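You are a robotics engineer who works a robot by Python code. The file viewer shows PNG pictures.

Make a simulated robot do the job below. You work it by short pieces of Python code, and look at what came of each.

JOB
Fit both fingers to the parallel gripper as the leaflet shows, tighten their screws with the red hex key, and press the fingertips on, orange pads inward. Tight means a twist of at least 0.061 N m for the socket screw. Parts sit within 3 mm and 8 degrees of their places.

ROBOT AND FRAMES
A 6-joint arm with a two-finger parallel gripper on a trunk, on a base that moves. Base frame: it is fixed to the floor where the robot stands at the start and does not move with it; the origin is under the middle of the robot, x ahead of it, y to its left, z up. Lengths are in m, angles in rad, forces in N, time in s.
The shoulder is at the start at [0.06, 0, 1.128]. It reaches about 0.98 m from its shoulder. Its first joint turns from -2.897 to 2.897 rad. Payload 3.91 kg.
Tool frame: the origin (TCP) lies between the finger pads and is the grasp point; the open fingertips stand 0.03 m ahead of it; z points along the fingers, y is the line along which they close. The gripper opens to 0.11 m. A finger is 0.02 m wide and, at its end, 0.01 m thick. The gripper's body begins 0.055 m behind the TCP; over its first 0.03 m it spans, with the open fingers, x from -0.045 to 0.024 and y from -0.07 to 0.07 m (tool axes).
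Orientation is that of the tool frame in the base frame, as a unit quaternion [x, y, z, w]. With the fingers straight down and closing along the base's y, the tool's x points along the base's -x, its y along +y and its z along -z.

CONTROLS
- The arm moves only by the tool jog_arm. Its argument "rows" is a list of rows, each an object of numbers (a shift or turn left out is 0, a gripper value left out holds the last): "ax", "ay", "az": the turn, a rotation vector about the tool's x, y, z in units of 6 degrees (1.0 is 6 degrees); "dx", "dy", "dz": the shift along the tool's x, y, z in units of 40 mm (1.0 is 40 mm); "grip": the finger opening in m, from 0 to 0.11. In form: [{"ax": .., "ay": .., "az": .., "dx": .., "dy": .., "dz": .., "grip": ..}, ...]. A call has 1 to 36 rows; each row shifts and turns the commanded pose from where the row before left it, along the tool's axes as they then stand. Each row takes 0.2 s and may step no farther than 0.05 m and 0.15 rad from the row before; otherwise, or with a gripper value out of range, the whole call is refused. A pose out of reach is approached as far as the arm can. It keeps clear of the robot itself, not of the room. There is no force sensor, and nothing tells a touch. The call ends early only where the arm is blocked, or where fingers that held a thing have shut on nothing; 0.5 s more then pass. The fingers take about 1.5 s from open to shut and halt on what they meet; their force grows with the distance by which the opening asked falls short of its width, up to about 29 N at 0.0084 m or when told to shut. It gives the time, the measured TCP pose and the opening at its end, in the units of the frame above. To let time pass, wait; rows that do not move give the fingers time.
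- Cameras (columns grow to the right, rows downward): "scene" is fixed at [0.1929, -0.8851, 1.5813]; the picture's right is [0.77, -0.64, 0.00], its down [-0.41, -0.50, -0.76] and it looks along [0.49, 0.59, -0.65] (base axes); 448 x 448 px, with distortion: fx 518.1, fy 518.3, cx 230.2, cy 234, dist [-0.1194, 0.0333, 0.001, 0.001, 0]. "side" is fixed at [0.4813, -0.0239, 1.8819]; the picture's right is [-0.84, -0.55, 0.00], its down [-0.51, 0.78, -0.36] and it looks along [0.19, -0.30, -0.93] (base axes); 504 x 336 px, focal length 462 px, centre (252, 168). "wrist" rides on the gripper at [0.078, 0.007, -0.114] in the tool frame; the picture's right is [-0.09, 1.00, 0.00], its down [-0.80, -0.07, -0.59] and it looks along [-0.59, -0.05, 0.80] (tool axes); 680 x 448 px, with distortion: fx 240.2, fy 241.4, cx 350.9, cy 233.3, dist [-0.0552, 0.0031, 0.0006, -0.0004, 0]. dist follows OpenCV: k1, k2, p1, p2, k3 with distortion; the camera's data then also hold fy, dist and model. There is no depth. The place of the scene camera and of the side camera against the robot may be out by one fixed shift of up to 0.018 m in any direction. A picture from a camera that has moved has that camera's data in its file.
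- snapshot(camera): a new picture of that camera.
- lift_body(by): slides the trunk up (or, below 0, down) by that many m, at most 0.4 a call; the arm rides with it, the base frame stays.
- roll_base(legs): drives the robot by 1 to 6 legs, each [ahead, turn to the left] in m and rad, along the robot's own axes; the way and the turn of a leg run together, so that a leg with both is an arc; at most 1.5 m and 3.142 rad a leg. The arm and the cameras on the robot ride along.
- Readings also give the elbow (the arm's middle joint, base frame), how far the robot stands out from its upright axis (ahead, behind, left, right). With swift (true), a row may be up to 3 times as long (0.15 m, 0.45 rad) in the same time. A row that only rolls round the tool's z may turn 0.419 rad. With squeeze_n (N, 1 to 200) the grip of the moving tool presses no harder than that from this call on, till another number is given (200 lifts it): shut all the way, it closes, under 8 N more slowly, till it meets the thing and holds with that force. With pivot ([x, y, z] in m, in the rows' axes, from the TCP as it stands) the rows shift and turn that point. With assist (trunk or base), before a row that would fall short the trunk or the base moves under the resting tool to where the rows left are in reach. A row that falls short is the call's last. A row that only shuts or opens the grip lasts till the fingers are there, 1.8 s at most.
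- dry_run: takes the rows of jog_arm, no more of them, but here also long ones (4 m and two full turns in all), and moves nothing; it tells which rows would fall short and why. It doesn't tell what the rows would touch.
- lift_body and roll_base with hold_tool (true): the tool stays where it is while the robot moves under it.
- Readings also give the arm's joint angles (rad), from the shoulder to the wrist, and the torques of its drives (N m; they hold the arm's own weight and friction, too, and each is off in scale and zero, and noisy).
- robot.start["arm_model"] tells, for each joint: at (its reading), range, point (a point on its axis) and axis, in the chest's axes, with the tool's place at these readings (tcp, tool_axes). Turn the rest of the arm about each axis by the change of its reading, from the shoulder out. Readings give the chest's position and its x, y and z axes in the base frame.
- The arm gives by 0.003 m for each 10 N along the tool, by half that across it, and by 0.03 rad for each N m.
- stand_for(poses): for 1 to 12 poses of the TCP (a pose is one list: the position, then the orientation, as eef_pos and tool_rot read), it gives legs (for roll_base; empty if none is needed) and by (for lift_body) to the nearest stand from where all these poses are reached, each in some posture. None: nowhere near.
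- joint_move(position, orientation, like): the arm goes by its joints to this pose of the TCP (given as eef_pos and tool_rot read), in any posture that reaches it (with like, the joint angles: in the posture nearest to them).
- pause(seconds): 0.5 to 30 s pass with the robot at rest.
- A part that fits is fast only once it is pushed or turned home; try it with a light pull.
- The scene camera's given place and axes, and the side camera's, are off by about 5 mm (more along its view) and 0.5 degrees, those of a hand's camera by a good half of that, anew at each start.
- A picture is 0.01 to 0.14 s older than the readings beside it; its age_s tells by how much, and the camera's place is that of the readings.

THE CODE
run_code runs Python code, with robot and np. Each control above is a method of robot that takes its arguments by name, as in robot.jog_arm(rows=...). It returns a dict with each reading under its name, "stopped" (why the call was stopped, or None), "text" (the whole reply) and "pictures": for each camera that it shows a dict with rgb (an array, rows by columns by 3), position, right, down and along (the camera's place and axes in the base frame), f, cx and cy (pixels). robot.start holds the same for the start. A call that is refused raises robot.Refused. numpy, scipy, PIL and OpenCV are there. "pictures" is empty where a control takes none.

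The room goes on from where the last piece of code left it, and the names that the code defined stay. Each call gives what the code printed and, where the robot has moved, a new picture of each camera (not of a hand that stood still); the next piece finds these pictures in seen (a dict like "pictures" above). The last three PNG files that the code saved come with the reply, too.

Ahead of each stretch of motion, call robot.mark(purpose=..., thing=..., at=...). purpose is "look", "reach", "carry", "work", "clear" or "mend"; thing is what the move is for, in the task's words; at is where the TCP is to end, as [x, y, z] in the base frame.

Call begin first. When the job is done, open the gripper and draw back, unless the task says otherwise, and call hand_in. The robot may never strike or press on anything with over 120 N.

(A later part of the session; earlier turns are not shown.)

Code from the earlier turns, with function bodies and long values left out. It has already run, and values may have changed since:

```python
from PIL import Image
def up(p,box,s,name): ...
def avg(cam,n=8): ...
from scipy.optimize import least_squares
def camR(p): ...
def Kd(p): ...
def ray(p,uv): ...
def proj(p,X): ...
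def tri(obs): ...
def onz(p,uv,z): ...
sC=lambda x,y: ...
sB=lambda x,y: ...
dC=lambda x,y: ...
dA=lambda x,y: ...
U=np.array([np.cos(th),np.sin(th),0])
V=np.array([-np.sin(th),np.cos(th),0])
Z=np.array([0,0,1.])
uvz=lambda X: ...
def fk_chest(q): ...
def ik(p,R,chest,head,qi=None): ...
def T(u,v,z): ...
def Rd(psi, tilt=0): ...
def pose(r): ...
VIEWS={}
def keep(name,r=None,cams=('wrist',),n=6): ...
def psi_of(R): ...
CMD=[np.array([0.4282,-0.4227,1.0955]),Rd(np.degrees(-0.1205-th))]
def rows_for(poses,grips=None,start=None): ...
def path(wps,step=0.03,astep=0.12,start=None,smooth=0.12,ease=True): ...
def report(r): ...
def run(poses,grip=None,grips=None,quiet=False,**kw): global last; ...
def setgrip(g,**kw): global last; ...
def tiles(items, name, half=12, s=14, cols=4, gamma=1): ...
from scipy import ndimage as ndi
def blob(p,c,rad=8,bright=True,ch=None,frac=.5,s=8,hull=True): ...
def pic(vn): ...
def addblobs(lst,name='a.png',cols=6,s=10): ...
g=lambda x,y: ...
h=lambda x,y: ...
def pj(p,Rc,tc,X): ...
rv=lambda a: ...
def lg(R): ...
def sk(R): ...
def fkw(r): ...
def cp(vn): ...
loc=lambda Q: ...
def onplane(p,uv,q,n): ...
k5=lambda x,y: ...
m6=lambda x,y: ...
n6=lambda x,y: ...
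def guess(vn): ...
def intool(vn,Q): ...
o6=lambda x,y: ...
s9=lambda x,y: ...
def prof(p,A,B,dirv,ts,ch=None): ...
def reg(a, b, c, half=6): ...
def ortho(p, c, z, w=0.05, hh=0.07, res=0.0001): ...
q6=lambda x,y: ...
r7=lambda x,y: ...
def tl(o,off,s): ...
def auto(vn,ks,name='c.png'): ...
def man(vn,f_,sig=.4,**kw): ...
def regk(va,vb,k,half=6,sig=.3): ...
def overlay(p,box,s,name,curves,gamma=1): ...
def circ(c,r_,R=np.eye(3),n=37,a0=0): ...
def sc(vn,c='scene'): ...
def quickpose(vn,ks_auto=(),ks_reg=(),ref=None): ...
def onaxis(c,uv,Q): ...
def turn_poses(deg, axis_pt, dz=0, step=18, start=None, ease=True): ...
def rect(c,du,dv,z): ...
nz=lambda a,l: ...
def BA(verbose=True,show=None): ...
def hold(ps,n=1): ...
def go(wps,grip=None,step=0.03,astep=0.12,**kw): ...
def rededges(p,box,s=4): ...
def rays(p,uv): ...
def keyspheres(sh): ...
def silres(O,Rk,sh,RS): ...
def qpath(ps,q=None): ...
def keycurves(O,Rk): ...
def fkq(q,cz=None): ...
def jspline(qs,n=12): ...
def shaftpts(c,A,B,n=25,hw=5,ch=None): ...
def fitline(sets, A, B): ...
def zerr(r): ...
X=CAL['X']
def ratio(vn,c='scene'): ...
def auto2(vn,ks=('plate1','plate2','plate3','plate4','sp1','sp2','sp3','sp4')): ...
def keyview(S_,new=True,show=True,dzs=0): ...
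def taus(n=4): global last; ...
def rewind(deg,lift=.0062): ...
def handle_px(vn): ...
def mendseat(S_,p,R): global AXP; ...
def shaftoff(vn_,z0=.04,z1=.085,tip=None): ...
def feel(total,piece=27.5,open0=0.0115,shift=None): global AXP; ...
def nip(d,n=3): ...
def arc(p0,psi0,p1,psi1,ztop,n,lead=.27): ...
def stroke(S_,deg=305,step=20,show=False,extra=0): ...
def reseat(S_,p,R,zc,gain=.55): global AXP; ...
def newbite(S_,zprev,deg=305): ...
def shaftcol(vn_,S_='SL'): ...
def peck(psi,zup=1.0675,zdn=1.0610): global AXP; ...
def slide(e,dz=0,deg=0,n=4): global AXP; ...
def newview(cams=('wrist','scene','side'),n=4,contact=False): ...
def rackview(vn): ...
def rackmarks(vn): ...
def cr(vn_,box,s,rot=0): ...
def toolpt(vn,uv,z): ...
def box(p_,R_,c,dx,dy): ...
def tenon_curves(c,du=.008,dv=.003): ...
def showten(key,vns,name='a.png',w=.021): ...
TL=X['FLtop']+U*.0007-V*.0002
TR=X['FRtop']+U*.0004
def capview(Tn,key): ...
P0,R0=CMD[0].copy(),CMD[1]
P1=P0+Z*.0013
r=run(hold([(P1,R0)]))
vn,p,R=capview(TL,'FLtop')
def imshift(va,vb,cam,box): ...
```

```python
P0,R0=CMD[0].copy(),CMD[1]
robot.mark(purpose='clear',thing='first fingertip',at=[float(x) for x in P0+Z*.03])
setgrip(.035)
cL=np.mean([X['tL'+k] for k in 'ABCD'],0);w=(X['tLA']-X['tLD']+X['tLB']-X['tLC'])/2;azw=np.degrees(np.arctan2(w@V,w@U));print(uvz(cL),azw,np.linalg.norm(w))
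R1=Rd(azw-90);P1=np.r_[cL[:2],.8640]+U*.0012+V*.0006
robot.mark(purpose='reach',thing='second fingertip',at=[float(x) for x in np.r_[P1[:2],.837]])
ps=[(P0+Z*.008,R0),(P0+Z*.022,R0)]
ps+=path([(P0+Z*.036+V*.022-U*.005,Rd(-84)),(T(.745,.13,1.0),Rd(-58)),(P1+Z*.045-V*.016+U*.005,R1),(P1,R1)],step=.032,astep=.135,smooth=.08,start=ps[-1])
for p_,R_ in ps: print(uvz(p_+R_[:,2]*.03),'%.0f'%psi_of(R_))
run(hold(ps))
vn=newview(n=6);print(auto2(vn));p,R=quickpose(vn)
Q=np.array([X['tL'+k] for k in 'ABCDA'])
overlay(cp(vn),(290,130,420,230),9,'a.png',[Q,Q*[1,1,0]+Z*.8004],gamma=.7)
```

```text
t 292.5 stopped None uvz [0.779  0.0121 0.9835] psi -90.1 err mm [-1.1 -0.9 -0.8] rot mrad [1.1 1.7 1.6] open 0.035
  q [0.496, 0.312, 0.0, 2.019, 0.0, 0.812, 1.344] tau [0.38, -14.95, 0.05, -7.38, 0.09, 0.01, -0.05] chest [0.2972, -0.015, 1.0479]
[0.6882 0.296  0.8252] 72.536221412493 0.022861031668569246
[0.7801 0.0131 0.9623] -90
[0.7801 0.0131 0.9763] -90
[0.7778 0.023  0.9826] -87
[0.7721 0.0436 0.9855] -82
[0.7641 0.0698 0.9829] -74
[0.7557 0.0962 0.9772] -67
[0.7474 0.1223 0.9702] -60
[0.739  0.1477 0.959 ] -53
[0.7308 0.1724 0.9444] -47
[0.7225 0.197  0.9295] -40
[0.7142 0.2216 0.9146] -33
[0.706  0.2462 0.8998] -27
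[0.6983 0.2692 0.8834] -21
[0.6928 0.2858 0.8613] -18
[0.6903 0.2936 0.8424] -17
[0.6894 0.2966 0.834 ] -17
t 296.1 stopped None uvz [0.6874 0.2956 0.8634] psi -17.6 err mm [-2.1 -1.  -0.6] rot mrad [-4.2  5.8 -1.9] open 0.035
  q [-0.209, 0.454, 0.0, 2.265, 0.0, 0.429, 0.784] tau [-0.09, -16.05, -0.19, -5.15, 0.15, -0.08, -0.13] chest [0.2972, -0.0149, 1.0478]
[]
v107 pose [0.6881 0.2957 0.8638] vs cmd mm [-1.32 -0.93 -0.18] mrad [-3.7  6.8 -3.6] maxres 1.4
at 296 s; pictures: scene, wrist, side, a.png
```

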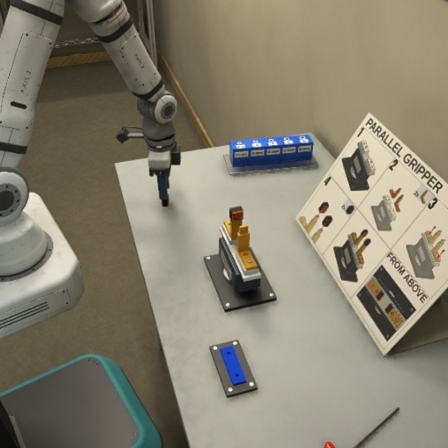

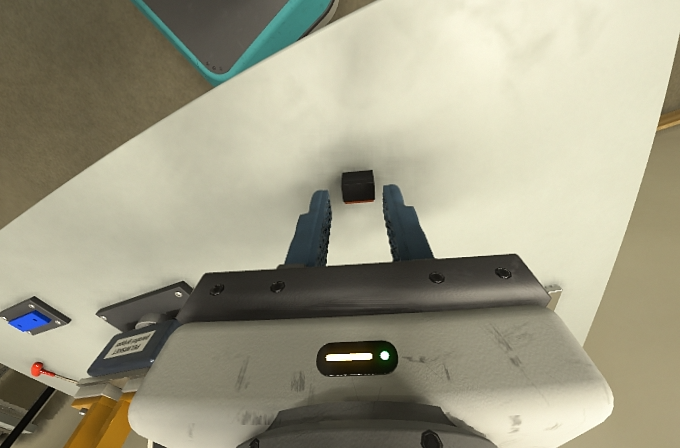

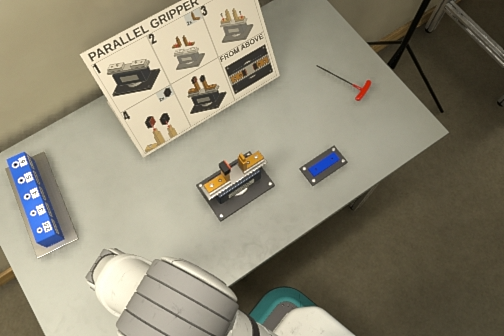

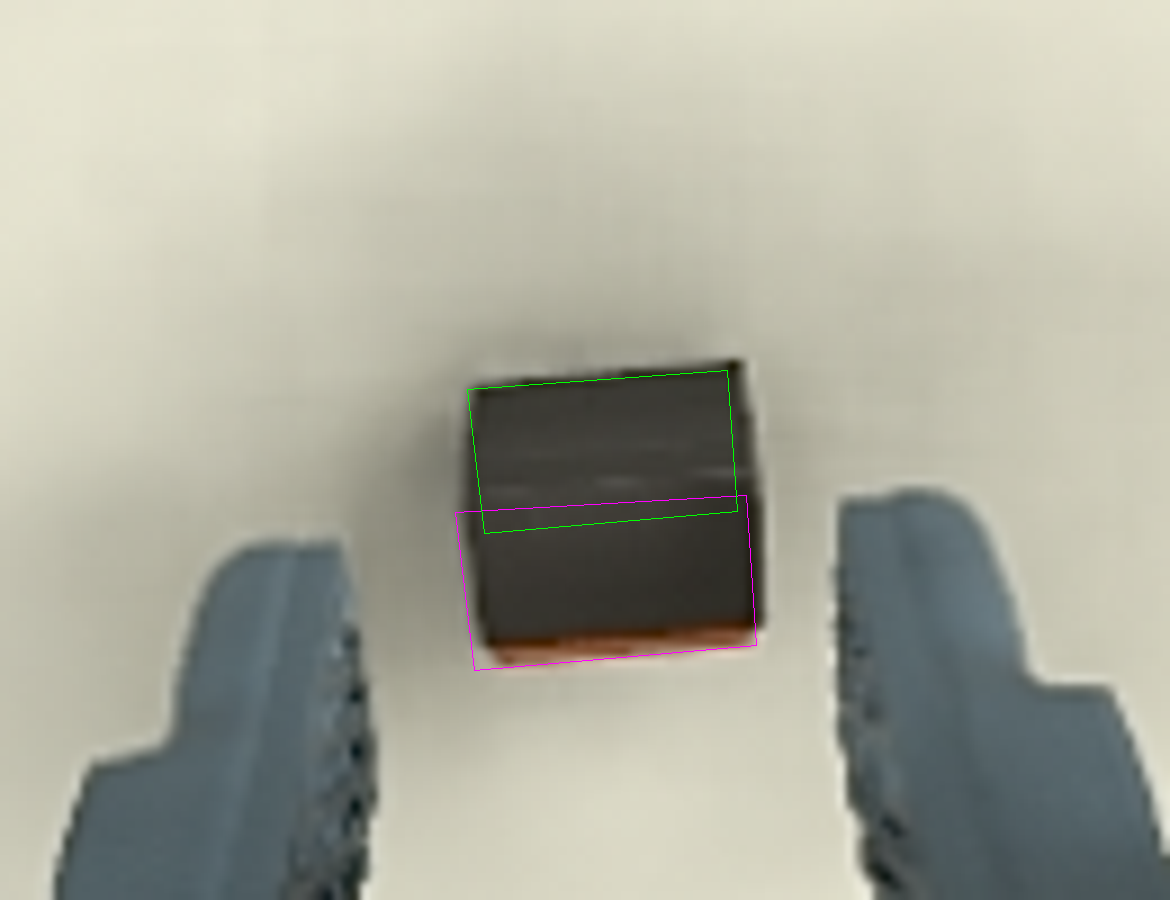

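```python
P0,R0=CMD[0].copy(),CMD[1];CMD[1]=rv(-U*.001+V*.003)@CMD[1]
P1=np.r_[P0[:2],.8366]+R0[:,0]*.0004+R0[:,1]*.0009
robot.mark(purpose='reach',thing='second fingertip',at=[float(x) for x in P1])
run([(P0+(P1-P0)*f_,R0) for f_ in(.2,.55,.85,1)],grips=[.035,.035,.030,.030])
setgrip(0)
vn=newview(n=6);p,R=quickpose(vn);zb=p[2]-.8004;print(zb)
overlay(cp(vn),(310,170,410,250),12,'a.png',[box(p,R,np.array([0,-.0004,zb]),.0065,.0117),box(p,R,np.array([0,-.0004,zb-.024]),.0065,.0117)],gamma=.6)
```

```text
t 297.1 stopped None uvz [0.6864 0.2962 0.8366] psi -17.6 err mm [-2.9 -1.4  0. ] rot mrad [ 1.9  2.1 -1.9] open 0.03
  q [-0.213, 0.52, 0.0, 2.271, 0.003, 0.351, 0.785] tau [-0.17, -16.51, -0.13, -4.23, 0.02, -0.14, -0.09] chest [0.2971, -0.0148, 1.0478]
t 297.9 stopped None uvz [0.6866 0.2963 0.8363] psi -17.6 err mm [-2.7 -1.3 -0.3] rot mrad [ 1.9  2.1 -1.9] open 0.023
  q [-0.213, 0.522, 0.0, 2.271, 0.003, 0.351, 0.785] tau [-0.17, -16.48, -0.05, -4.03, 0.08, -0.05, -0.1] chest [0.2972, -0.0149, 1.0478]
v108 pose [0.687  0.2971 0.8364] vs cmd mm [-2.25 -0.52 -0.24] mrad [ 0.5  2.3 -3.6] maxres 1.2
0.03596083713214382
at 298 s; pictures: scene, wrist, side, a.png
```

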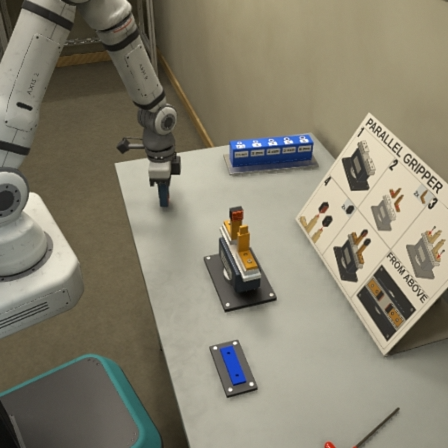

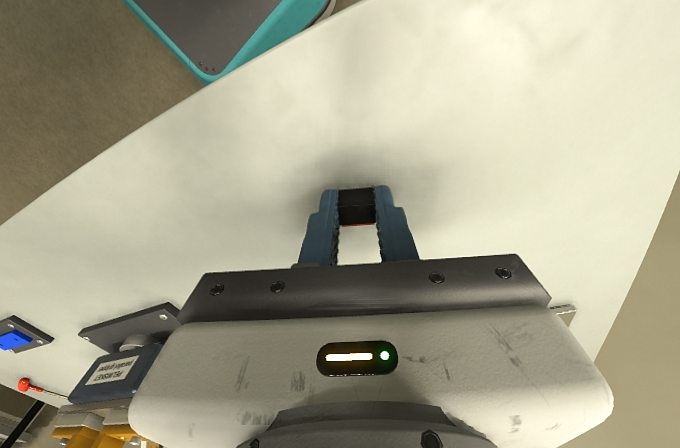

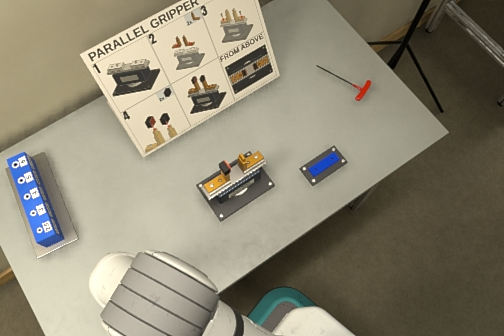

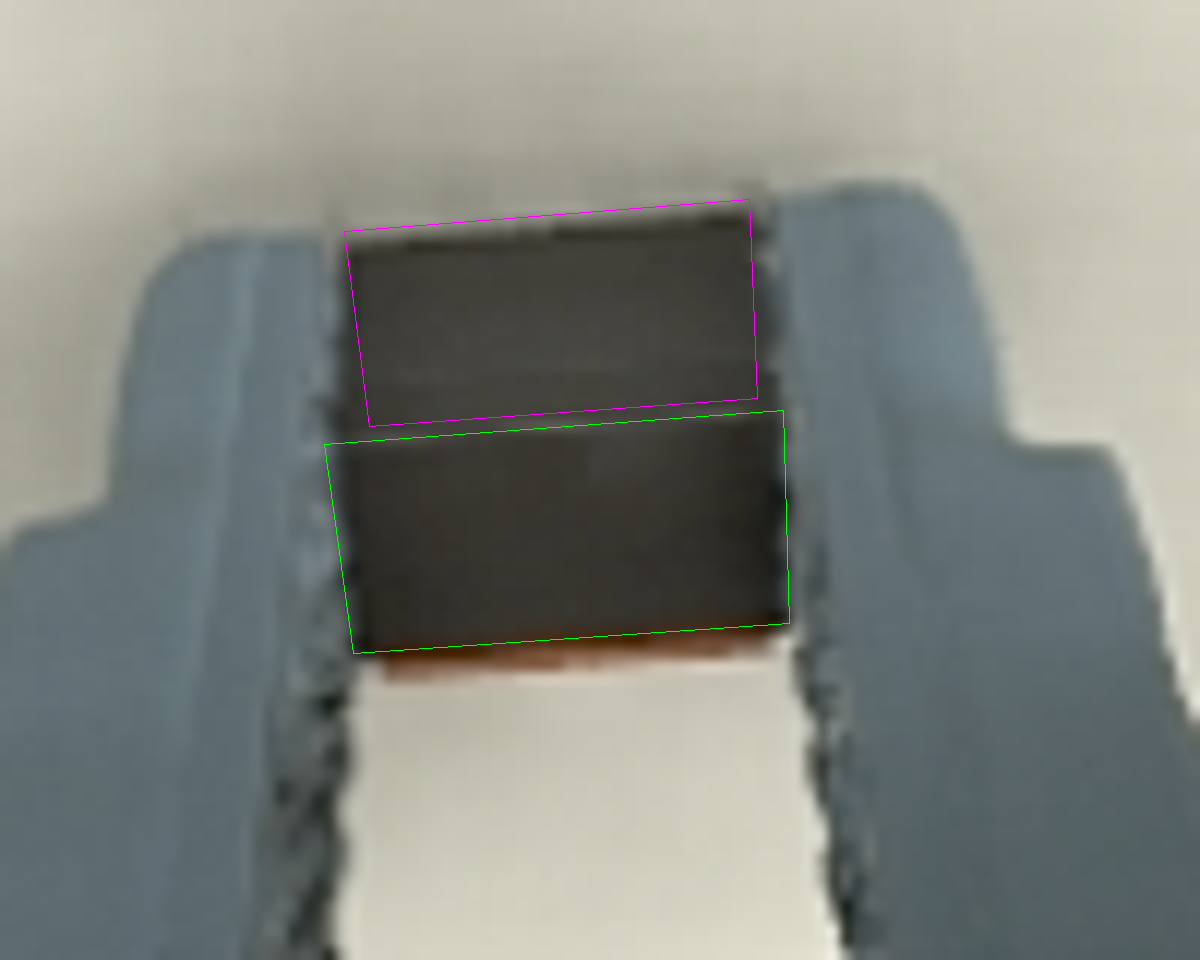

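```python
capT=np.array([-.00025,-.0003,.036])
R1=Rd(89.7);P1=TR-R1@capT+Z*.009+U*.0015+V*.0007
robot.mark(purpose='carry',thing='second fingertip, to the right finger',at=[float(x) for x in P1])
P0,R0=CMD[0].copy(),CMD[1]
ps=path([(P0+Z*.025,Rd(-14)),(T(.712,.2,.965),Rd(24)),(T(.745,.08,1.028),Rd(62)),(P1+Z*.021+V*.010-U*.003,R1),(P1,R1)],step=.032,astep=.138,smooth=.07)
for p_,R_ in ps: print(uvz(p_+R_@capT),'%.0f'%psi_of(R_))
run(hold(ps))
vn,p,R=capview(TR,'FRtop')
```

```text
[0.6895 0.2973 0.8129] -16
[0.6919 0.287  0.8323] -11
[0.6958 0.2702 0.8543] -3
[0.7004 0.2506 0.8751] 4
[0.705  0.2311 0.8958] 12
[0.7097 0.2113 0.9159] 19
[0.7152 0.1898 0.9329] 27
[0.7216 0.1664 0.9466] 35
[0.7282 0.1424 0.9592] 42
[0.7348 0.1184 0.9718] 50
[0.7416 0.0941 0.9835] 57
[0.7491 0.0683 0.9903] 65
[0.7575 0.0409 0.992 ] 73
[0.7661 0.013  0.9921] 80
[ 0.7739 -0.0124  0.9873] 87
[ 0.7785 -0.0277  0.9794] 90
[ 0.7797 -0.0316  0.9711] 90
t 301.7 stopped None uvz [ 0.7773 -0.0332  1.0054] psi 89.5 err mm [-2.2 -1.3 -1.7] rot mrad [ 2.2  3.3 -4.3] open 0.023
  q [0.592, 0.304, 0.0, 1.958, 0.0, 0.883, -1.887] tau [0.48, -15.89, -0.21, -7.39, 0.01, -0.12, 0.02] chest [0.2971, -0.015, 1.0478]
['plate2', 'plate3']
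v109 pose [ 0.7775 -0.0323  1.0065] vs cmd mm [-1.93 -0.39 -0.61] mrad [ 2.1  3.9 -4.6] maxres 1.5
cap rel [-0.57  0.38  8.39]
at 302 s; pictures: scene, wrist, side, a.png
```

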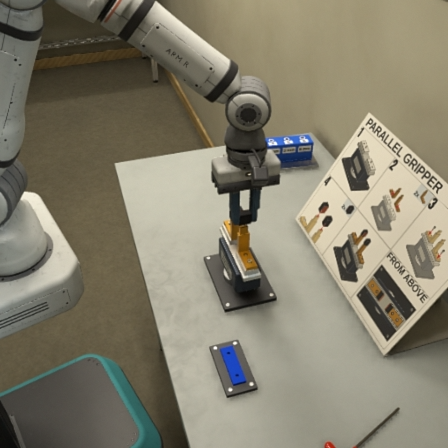

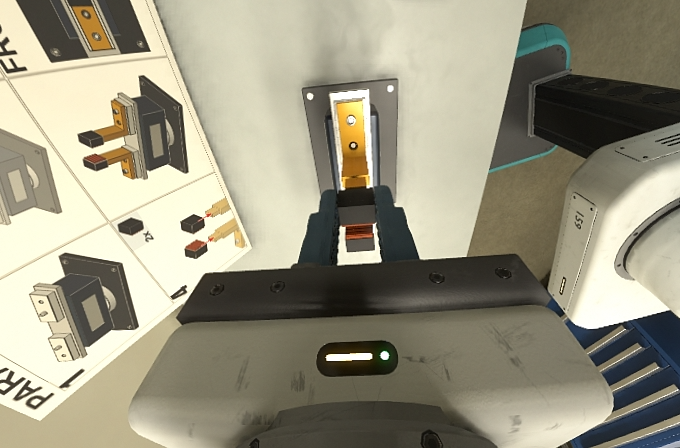

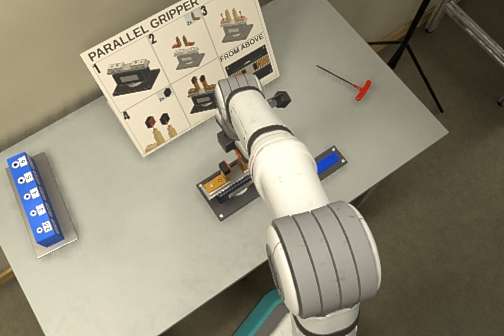

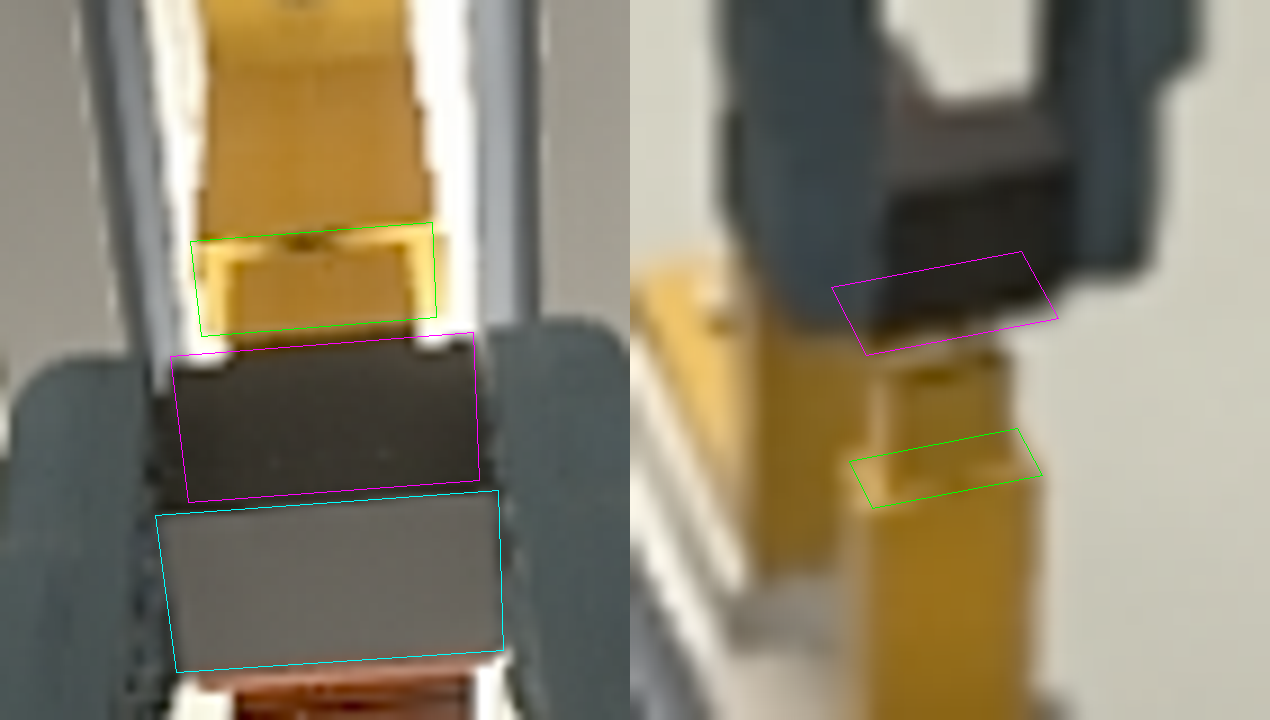

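```python
P0,R0=CMD[0].copy(),CMD[1];e=U*.0002-V*.0002;H=.0124;R1=rv(Z*.002-V*.001)@R0
robot.mark(purpose='carry',thing='second fingertip, on to the right finger',at=[float(x) for x in P0+e-Z*H])
r=run([(P0+e-Z*H*f_,R1) for f_ in(.25,.55,.8,1)]);print(zerr(r))
if zerr(r)<1.0 and r['joint torques'][1]<-14.6:
    P0,R0=CMD[0].copy(),CMD[1];P1=np.r_[P0[:2],.9757]
    robot.mark(purpose='work',thing='second fingertip, pressed home',at=[float(x) for x in np.r_[P1[:2],.9812]])
    r=run(hold([(P0+(P1-P0)*f_,R0) for f_ in(.15,.38,.6,.78,.92,1)]));print(zerr(r))
vn,p,R=capview(TR,'FRtop')
```

```text
t 302.8 stopped None uvz [ 0.777 -0.033  0.994] psi 90.0 err mm [-2.7 -0.9 -0.7] rot mrad [-0.5  3.8  3.7] open 0.023
  q [0.59, 0.321, 0.0, 1.972, -0.002, 0.852, -1.894] tau [0.03, -15.02, -0.45, -7.1, 0.21, -0.06, -0.1] chest [0.297, -0.015, 1.0478]
-0.36751559053305183
t 304.6 stopped None uvz [ 0.7771 -0.032   0.9804] psi 90.0 err mm [-2.5  0.   4.7] rot mrad [-0.   1.   3.7] open 0.023
  q [0.592, 0.342, 0.0, 1.984, 0.002, 0.817, -1.895] tau [0.05, -8.39, -0.07, -2.87, 0.1, -0.6, -0.1] chest [0.2957, -0.0125, 1.0483]
5.138798395525557
['plate2', 'plate3']
v110 pose [ 0.7776 -0.0328  0.9815] vs cmd mm [-1.98 -0.75  5.75] mrad [0.4 1.1 1.5] maxres 1.5
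cap rel [ -0.29  -0.24 -16.63]
at 305 s; pictures: scene, wrist, side, a.png
```

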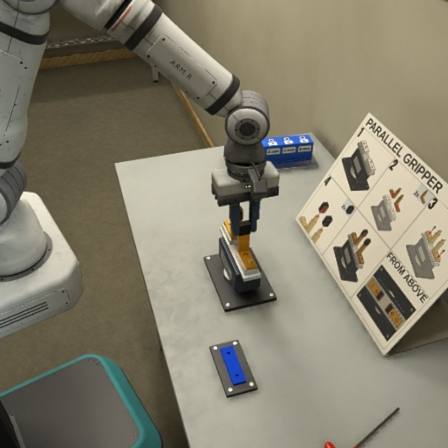

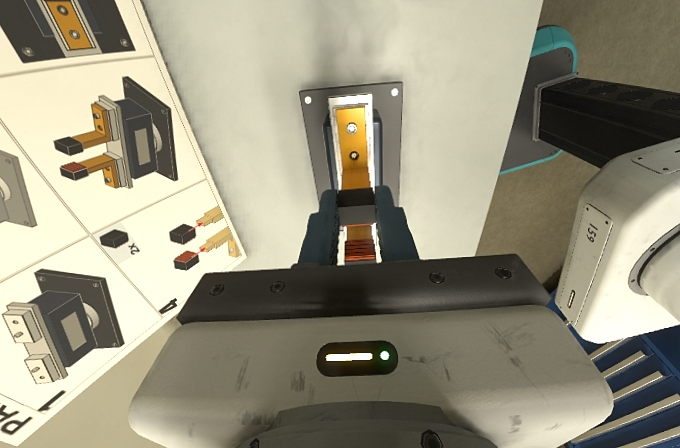

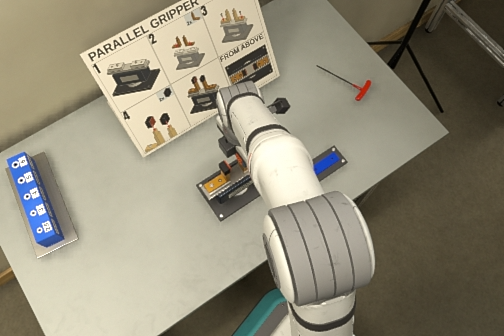

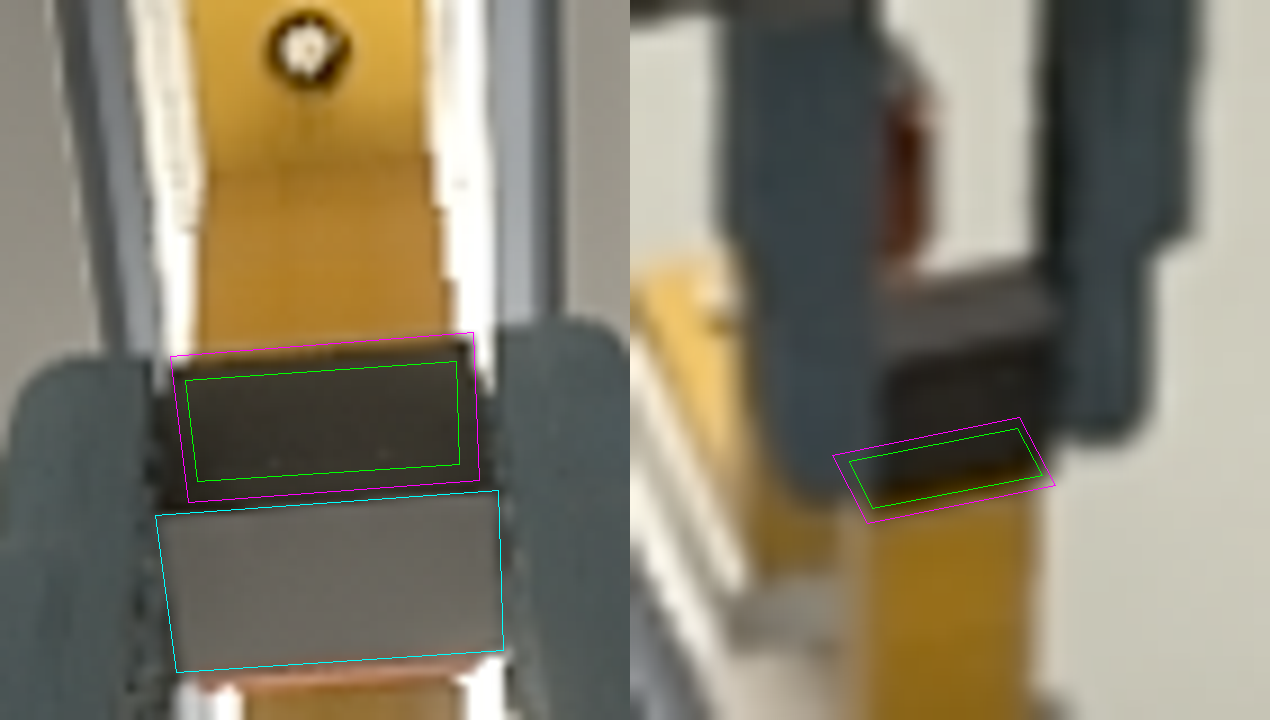

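```python
P0,R0=CMD[0].copy(),CMD[1];P1=np.r_[P0[:2],.9843]
robot.mark(purpose='work',thing='second fingertip, light pull',at=[float(x) for x in P1])
r=run(hold([(P0+(P1-P0)*f_,R0) for f_ in(.35,.7,.9,1)]));print(zerr(r))
vn,p,R=capview(TR,'FRtop')
print(imshift('v110',vn,'scene',(228,205,260,234)),imshift('v110',vn,'wrist',(335,110,370,170)))
```

```text
t 305.7 stopped None uvz [ 0.7771 -0.032   0.9805] psi 89.9 err mm [-2.5  0.  -3.8] rot mrad [1.1 2.7 2. ] open 0.023
  q [0.592, 0.337, 0.0, 1.986, 0.002, 0.819, -1.895] tau [0.09, -18.63, 0.02, -9.23, 0.05, -0.22, -0.01] chest [0.2982, -0.0143, 1.0474]
-2.5457623078189995
['plate2', 'plate3']
v111 pose [ 0.7776 -0.0328  0.9821] vs cmd mm [-2.04 -0.74 -2.22] mrad [0.7 1.9 1.4] maxres 2.0
cap rel [ -0.37  -0.21 -16.  ]
[ 0.02 -0.01] [-0.05  0.04]
at 306 s; pictures: scene, wrist, side, a.png
```

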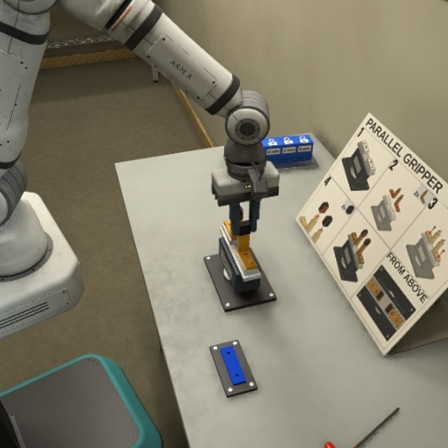

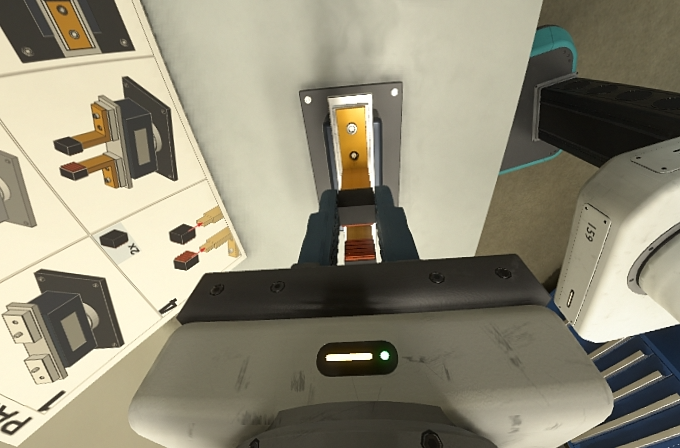

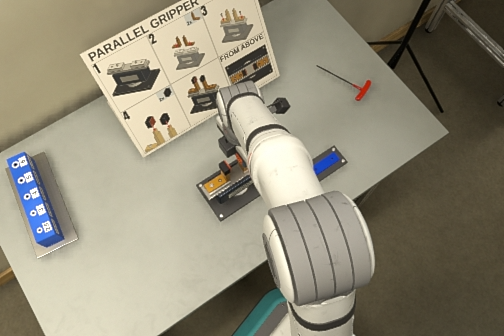

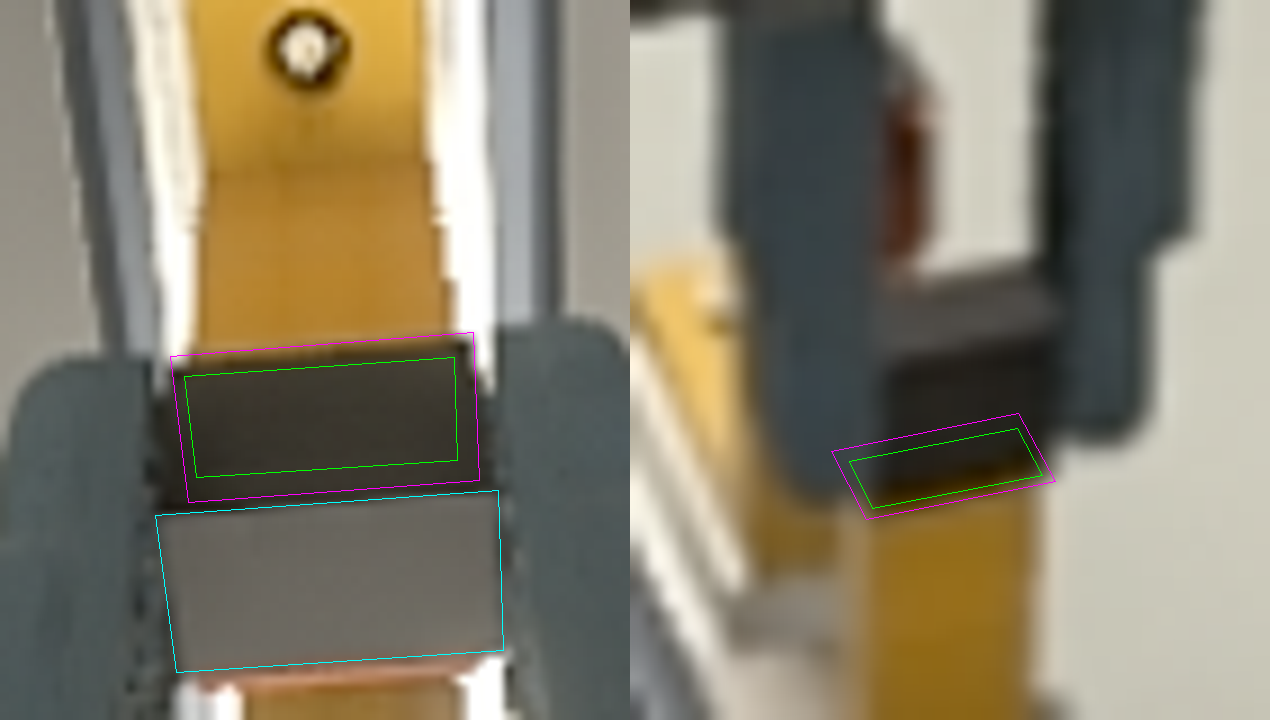

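```python
P0,R0=CMD[0].copy(),CMD[1];P1=T(.715,.03,1.10)
robot.mark(purpose='clear',thing='second fingertip and the finished gripper',at=[float(x) for x in P1])
setgrip(.04)
ps=[(P0+Z*.008,R0),(P0+Z*.024,R0)];ps+=path([(P0+Z*.05,R0),(P1,R0)],step=.03,start=ps[-1],smooth=.2)
run(hold(ps,2))
vn=newview(n=6);print(auto2(vn));p,R=quickpose(vn)
cur=[rect(TL,.0117,.0065,.9695),rect(TR,.0117,.0065,.9695),rect(TL,.0117,.0065,.9455),rect(TR,.0117,.0065,.9455)]
c_=np.round(proj(cp(vn),(TL+TR)/2-Z*.04)[0]).astype(int)
overlay(cp(vn),(c_[0]-60,c_[1]-75,c_[0]+60,c_[1]+75),7,'a.png',cur)
overlay(sc(vn),(200,195,285,315),8,'b.png',[])
o_=Image.new('RGB',(1008,784))
for i,d in enumerate((robot.start['pictures'],VIEWS[vn])):
    o_.paste(Image.fromarray(np.uint8(np.clip(d['side']['rgb'],0,255))),(504*i,0));o_.paste(Image.fromarray(np.uint8(np.clip(d['scene']['rgb'],0,255))),(504*i,336))
o_.save('c.png')
```

```text
t 306.5 stopped None uvz [ 0.7781 -0.0332  0.9828] psi 89.9 err mm [-1.5 -1.1 -1.5] rot mrad [-0.  1.  2.] open 0.0402
  q [0.592, 0.335, 0.0, 1.983, 0.0, 0.824, -1.895] tau [0.26, -15.19, -0.09, -7.03, 0.04, -0.01, -0.06] chest [0.298, -0.0141, 1.0476]
t 308.8 stopped None uvz [0.712  0.0285 1.0996] psi 89.9 err mm [-3.  -1.5 -0.4] rot mrad [-1.7  2.1  2. ] open 0.0402
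  q [0.492, 0.009, 0.0, 2.059, 0.0, 1.075, -1.796] tau [0.51, -9.82, -0.24, -8.55, 0.1, 0.02, -0.08] chest [0.2981, -0.0142, 1.0476]
['plate1', 'plate2', 'plate3']
v112 pose [0.7126 0.0293 1.0996] vs cmd mm [-2.42 -0.67 -0.43] mrad [-0.1  2.6  1.9] maxres 1.2
at 309 s; pictures: scene, wrist, side, a.png, b.png, c.png
```

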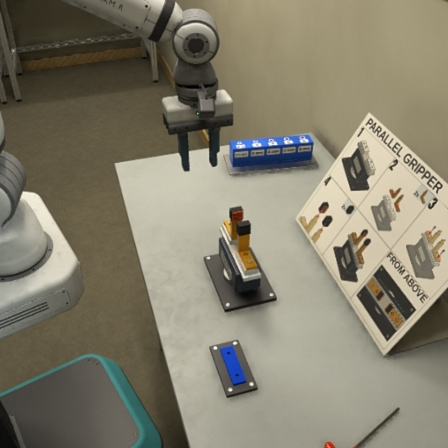

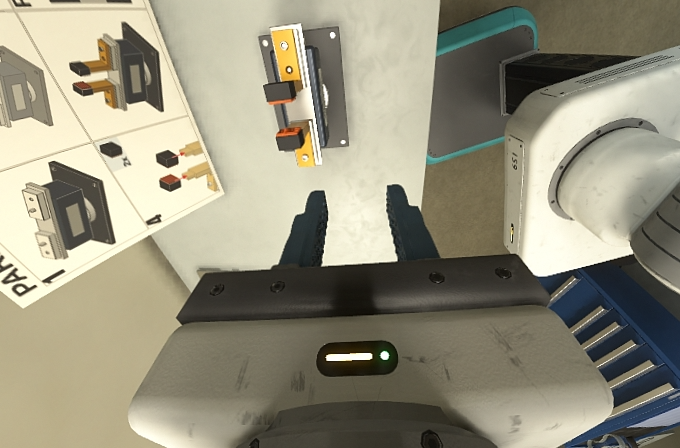

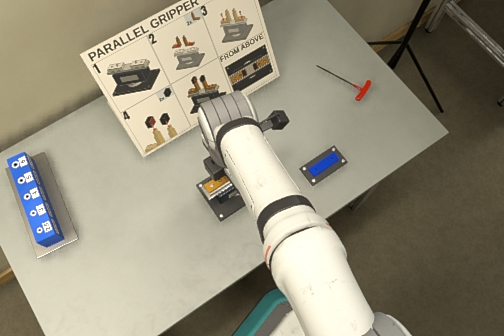

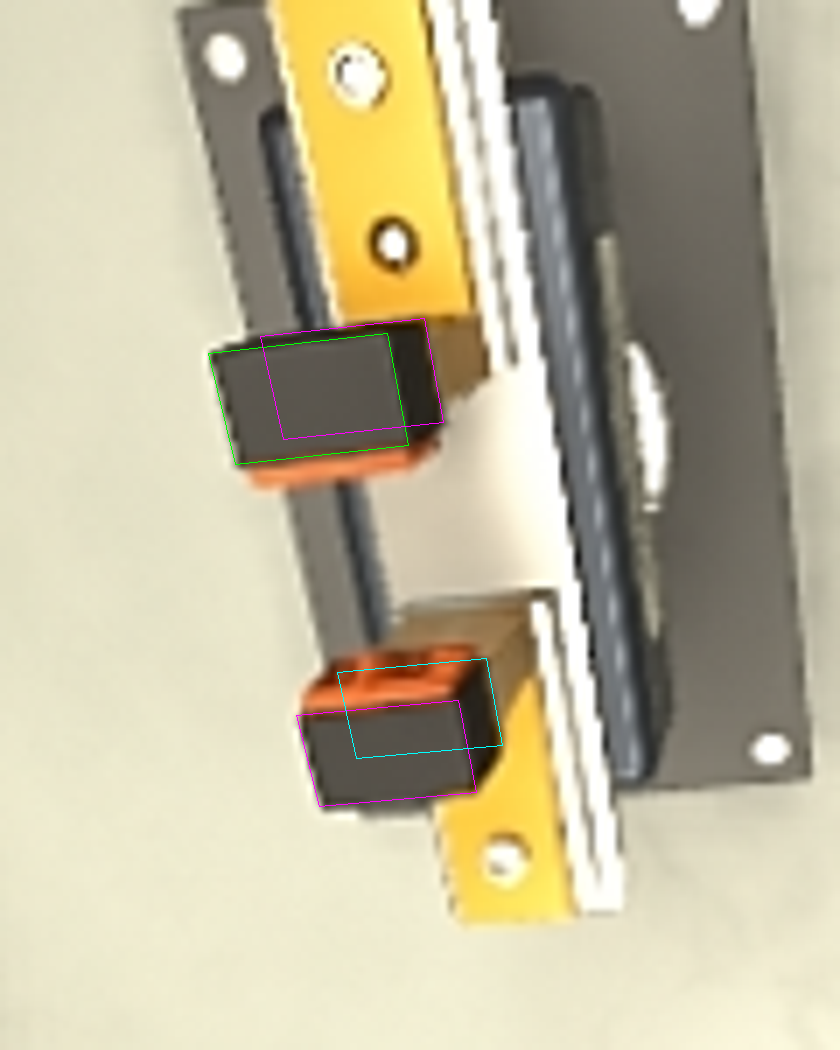

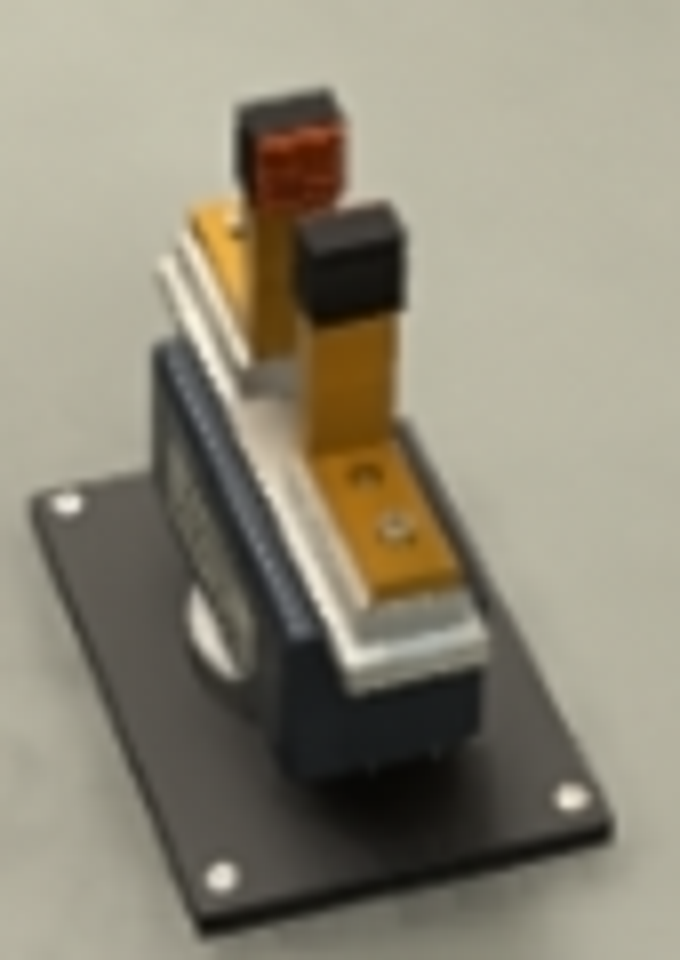

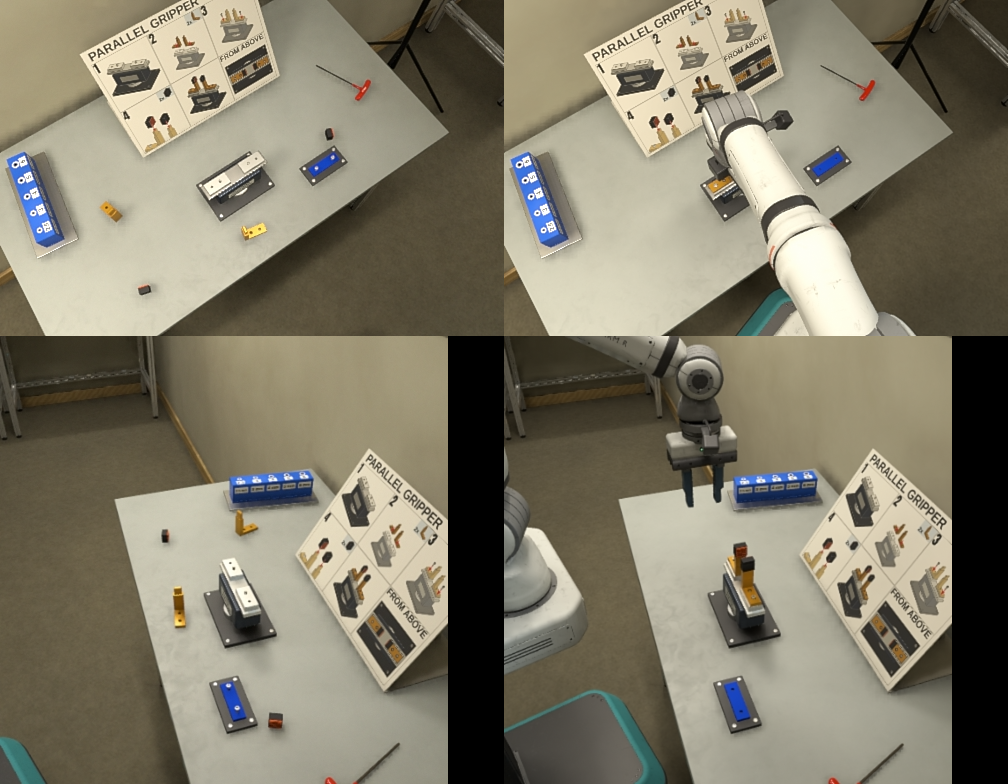

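Request:
hand_in()

```text
Handed in.
```

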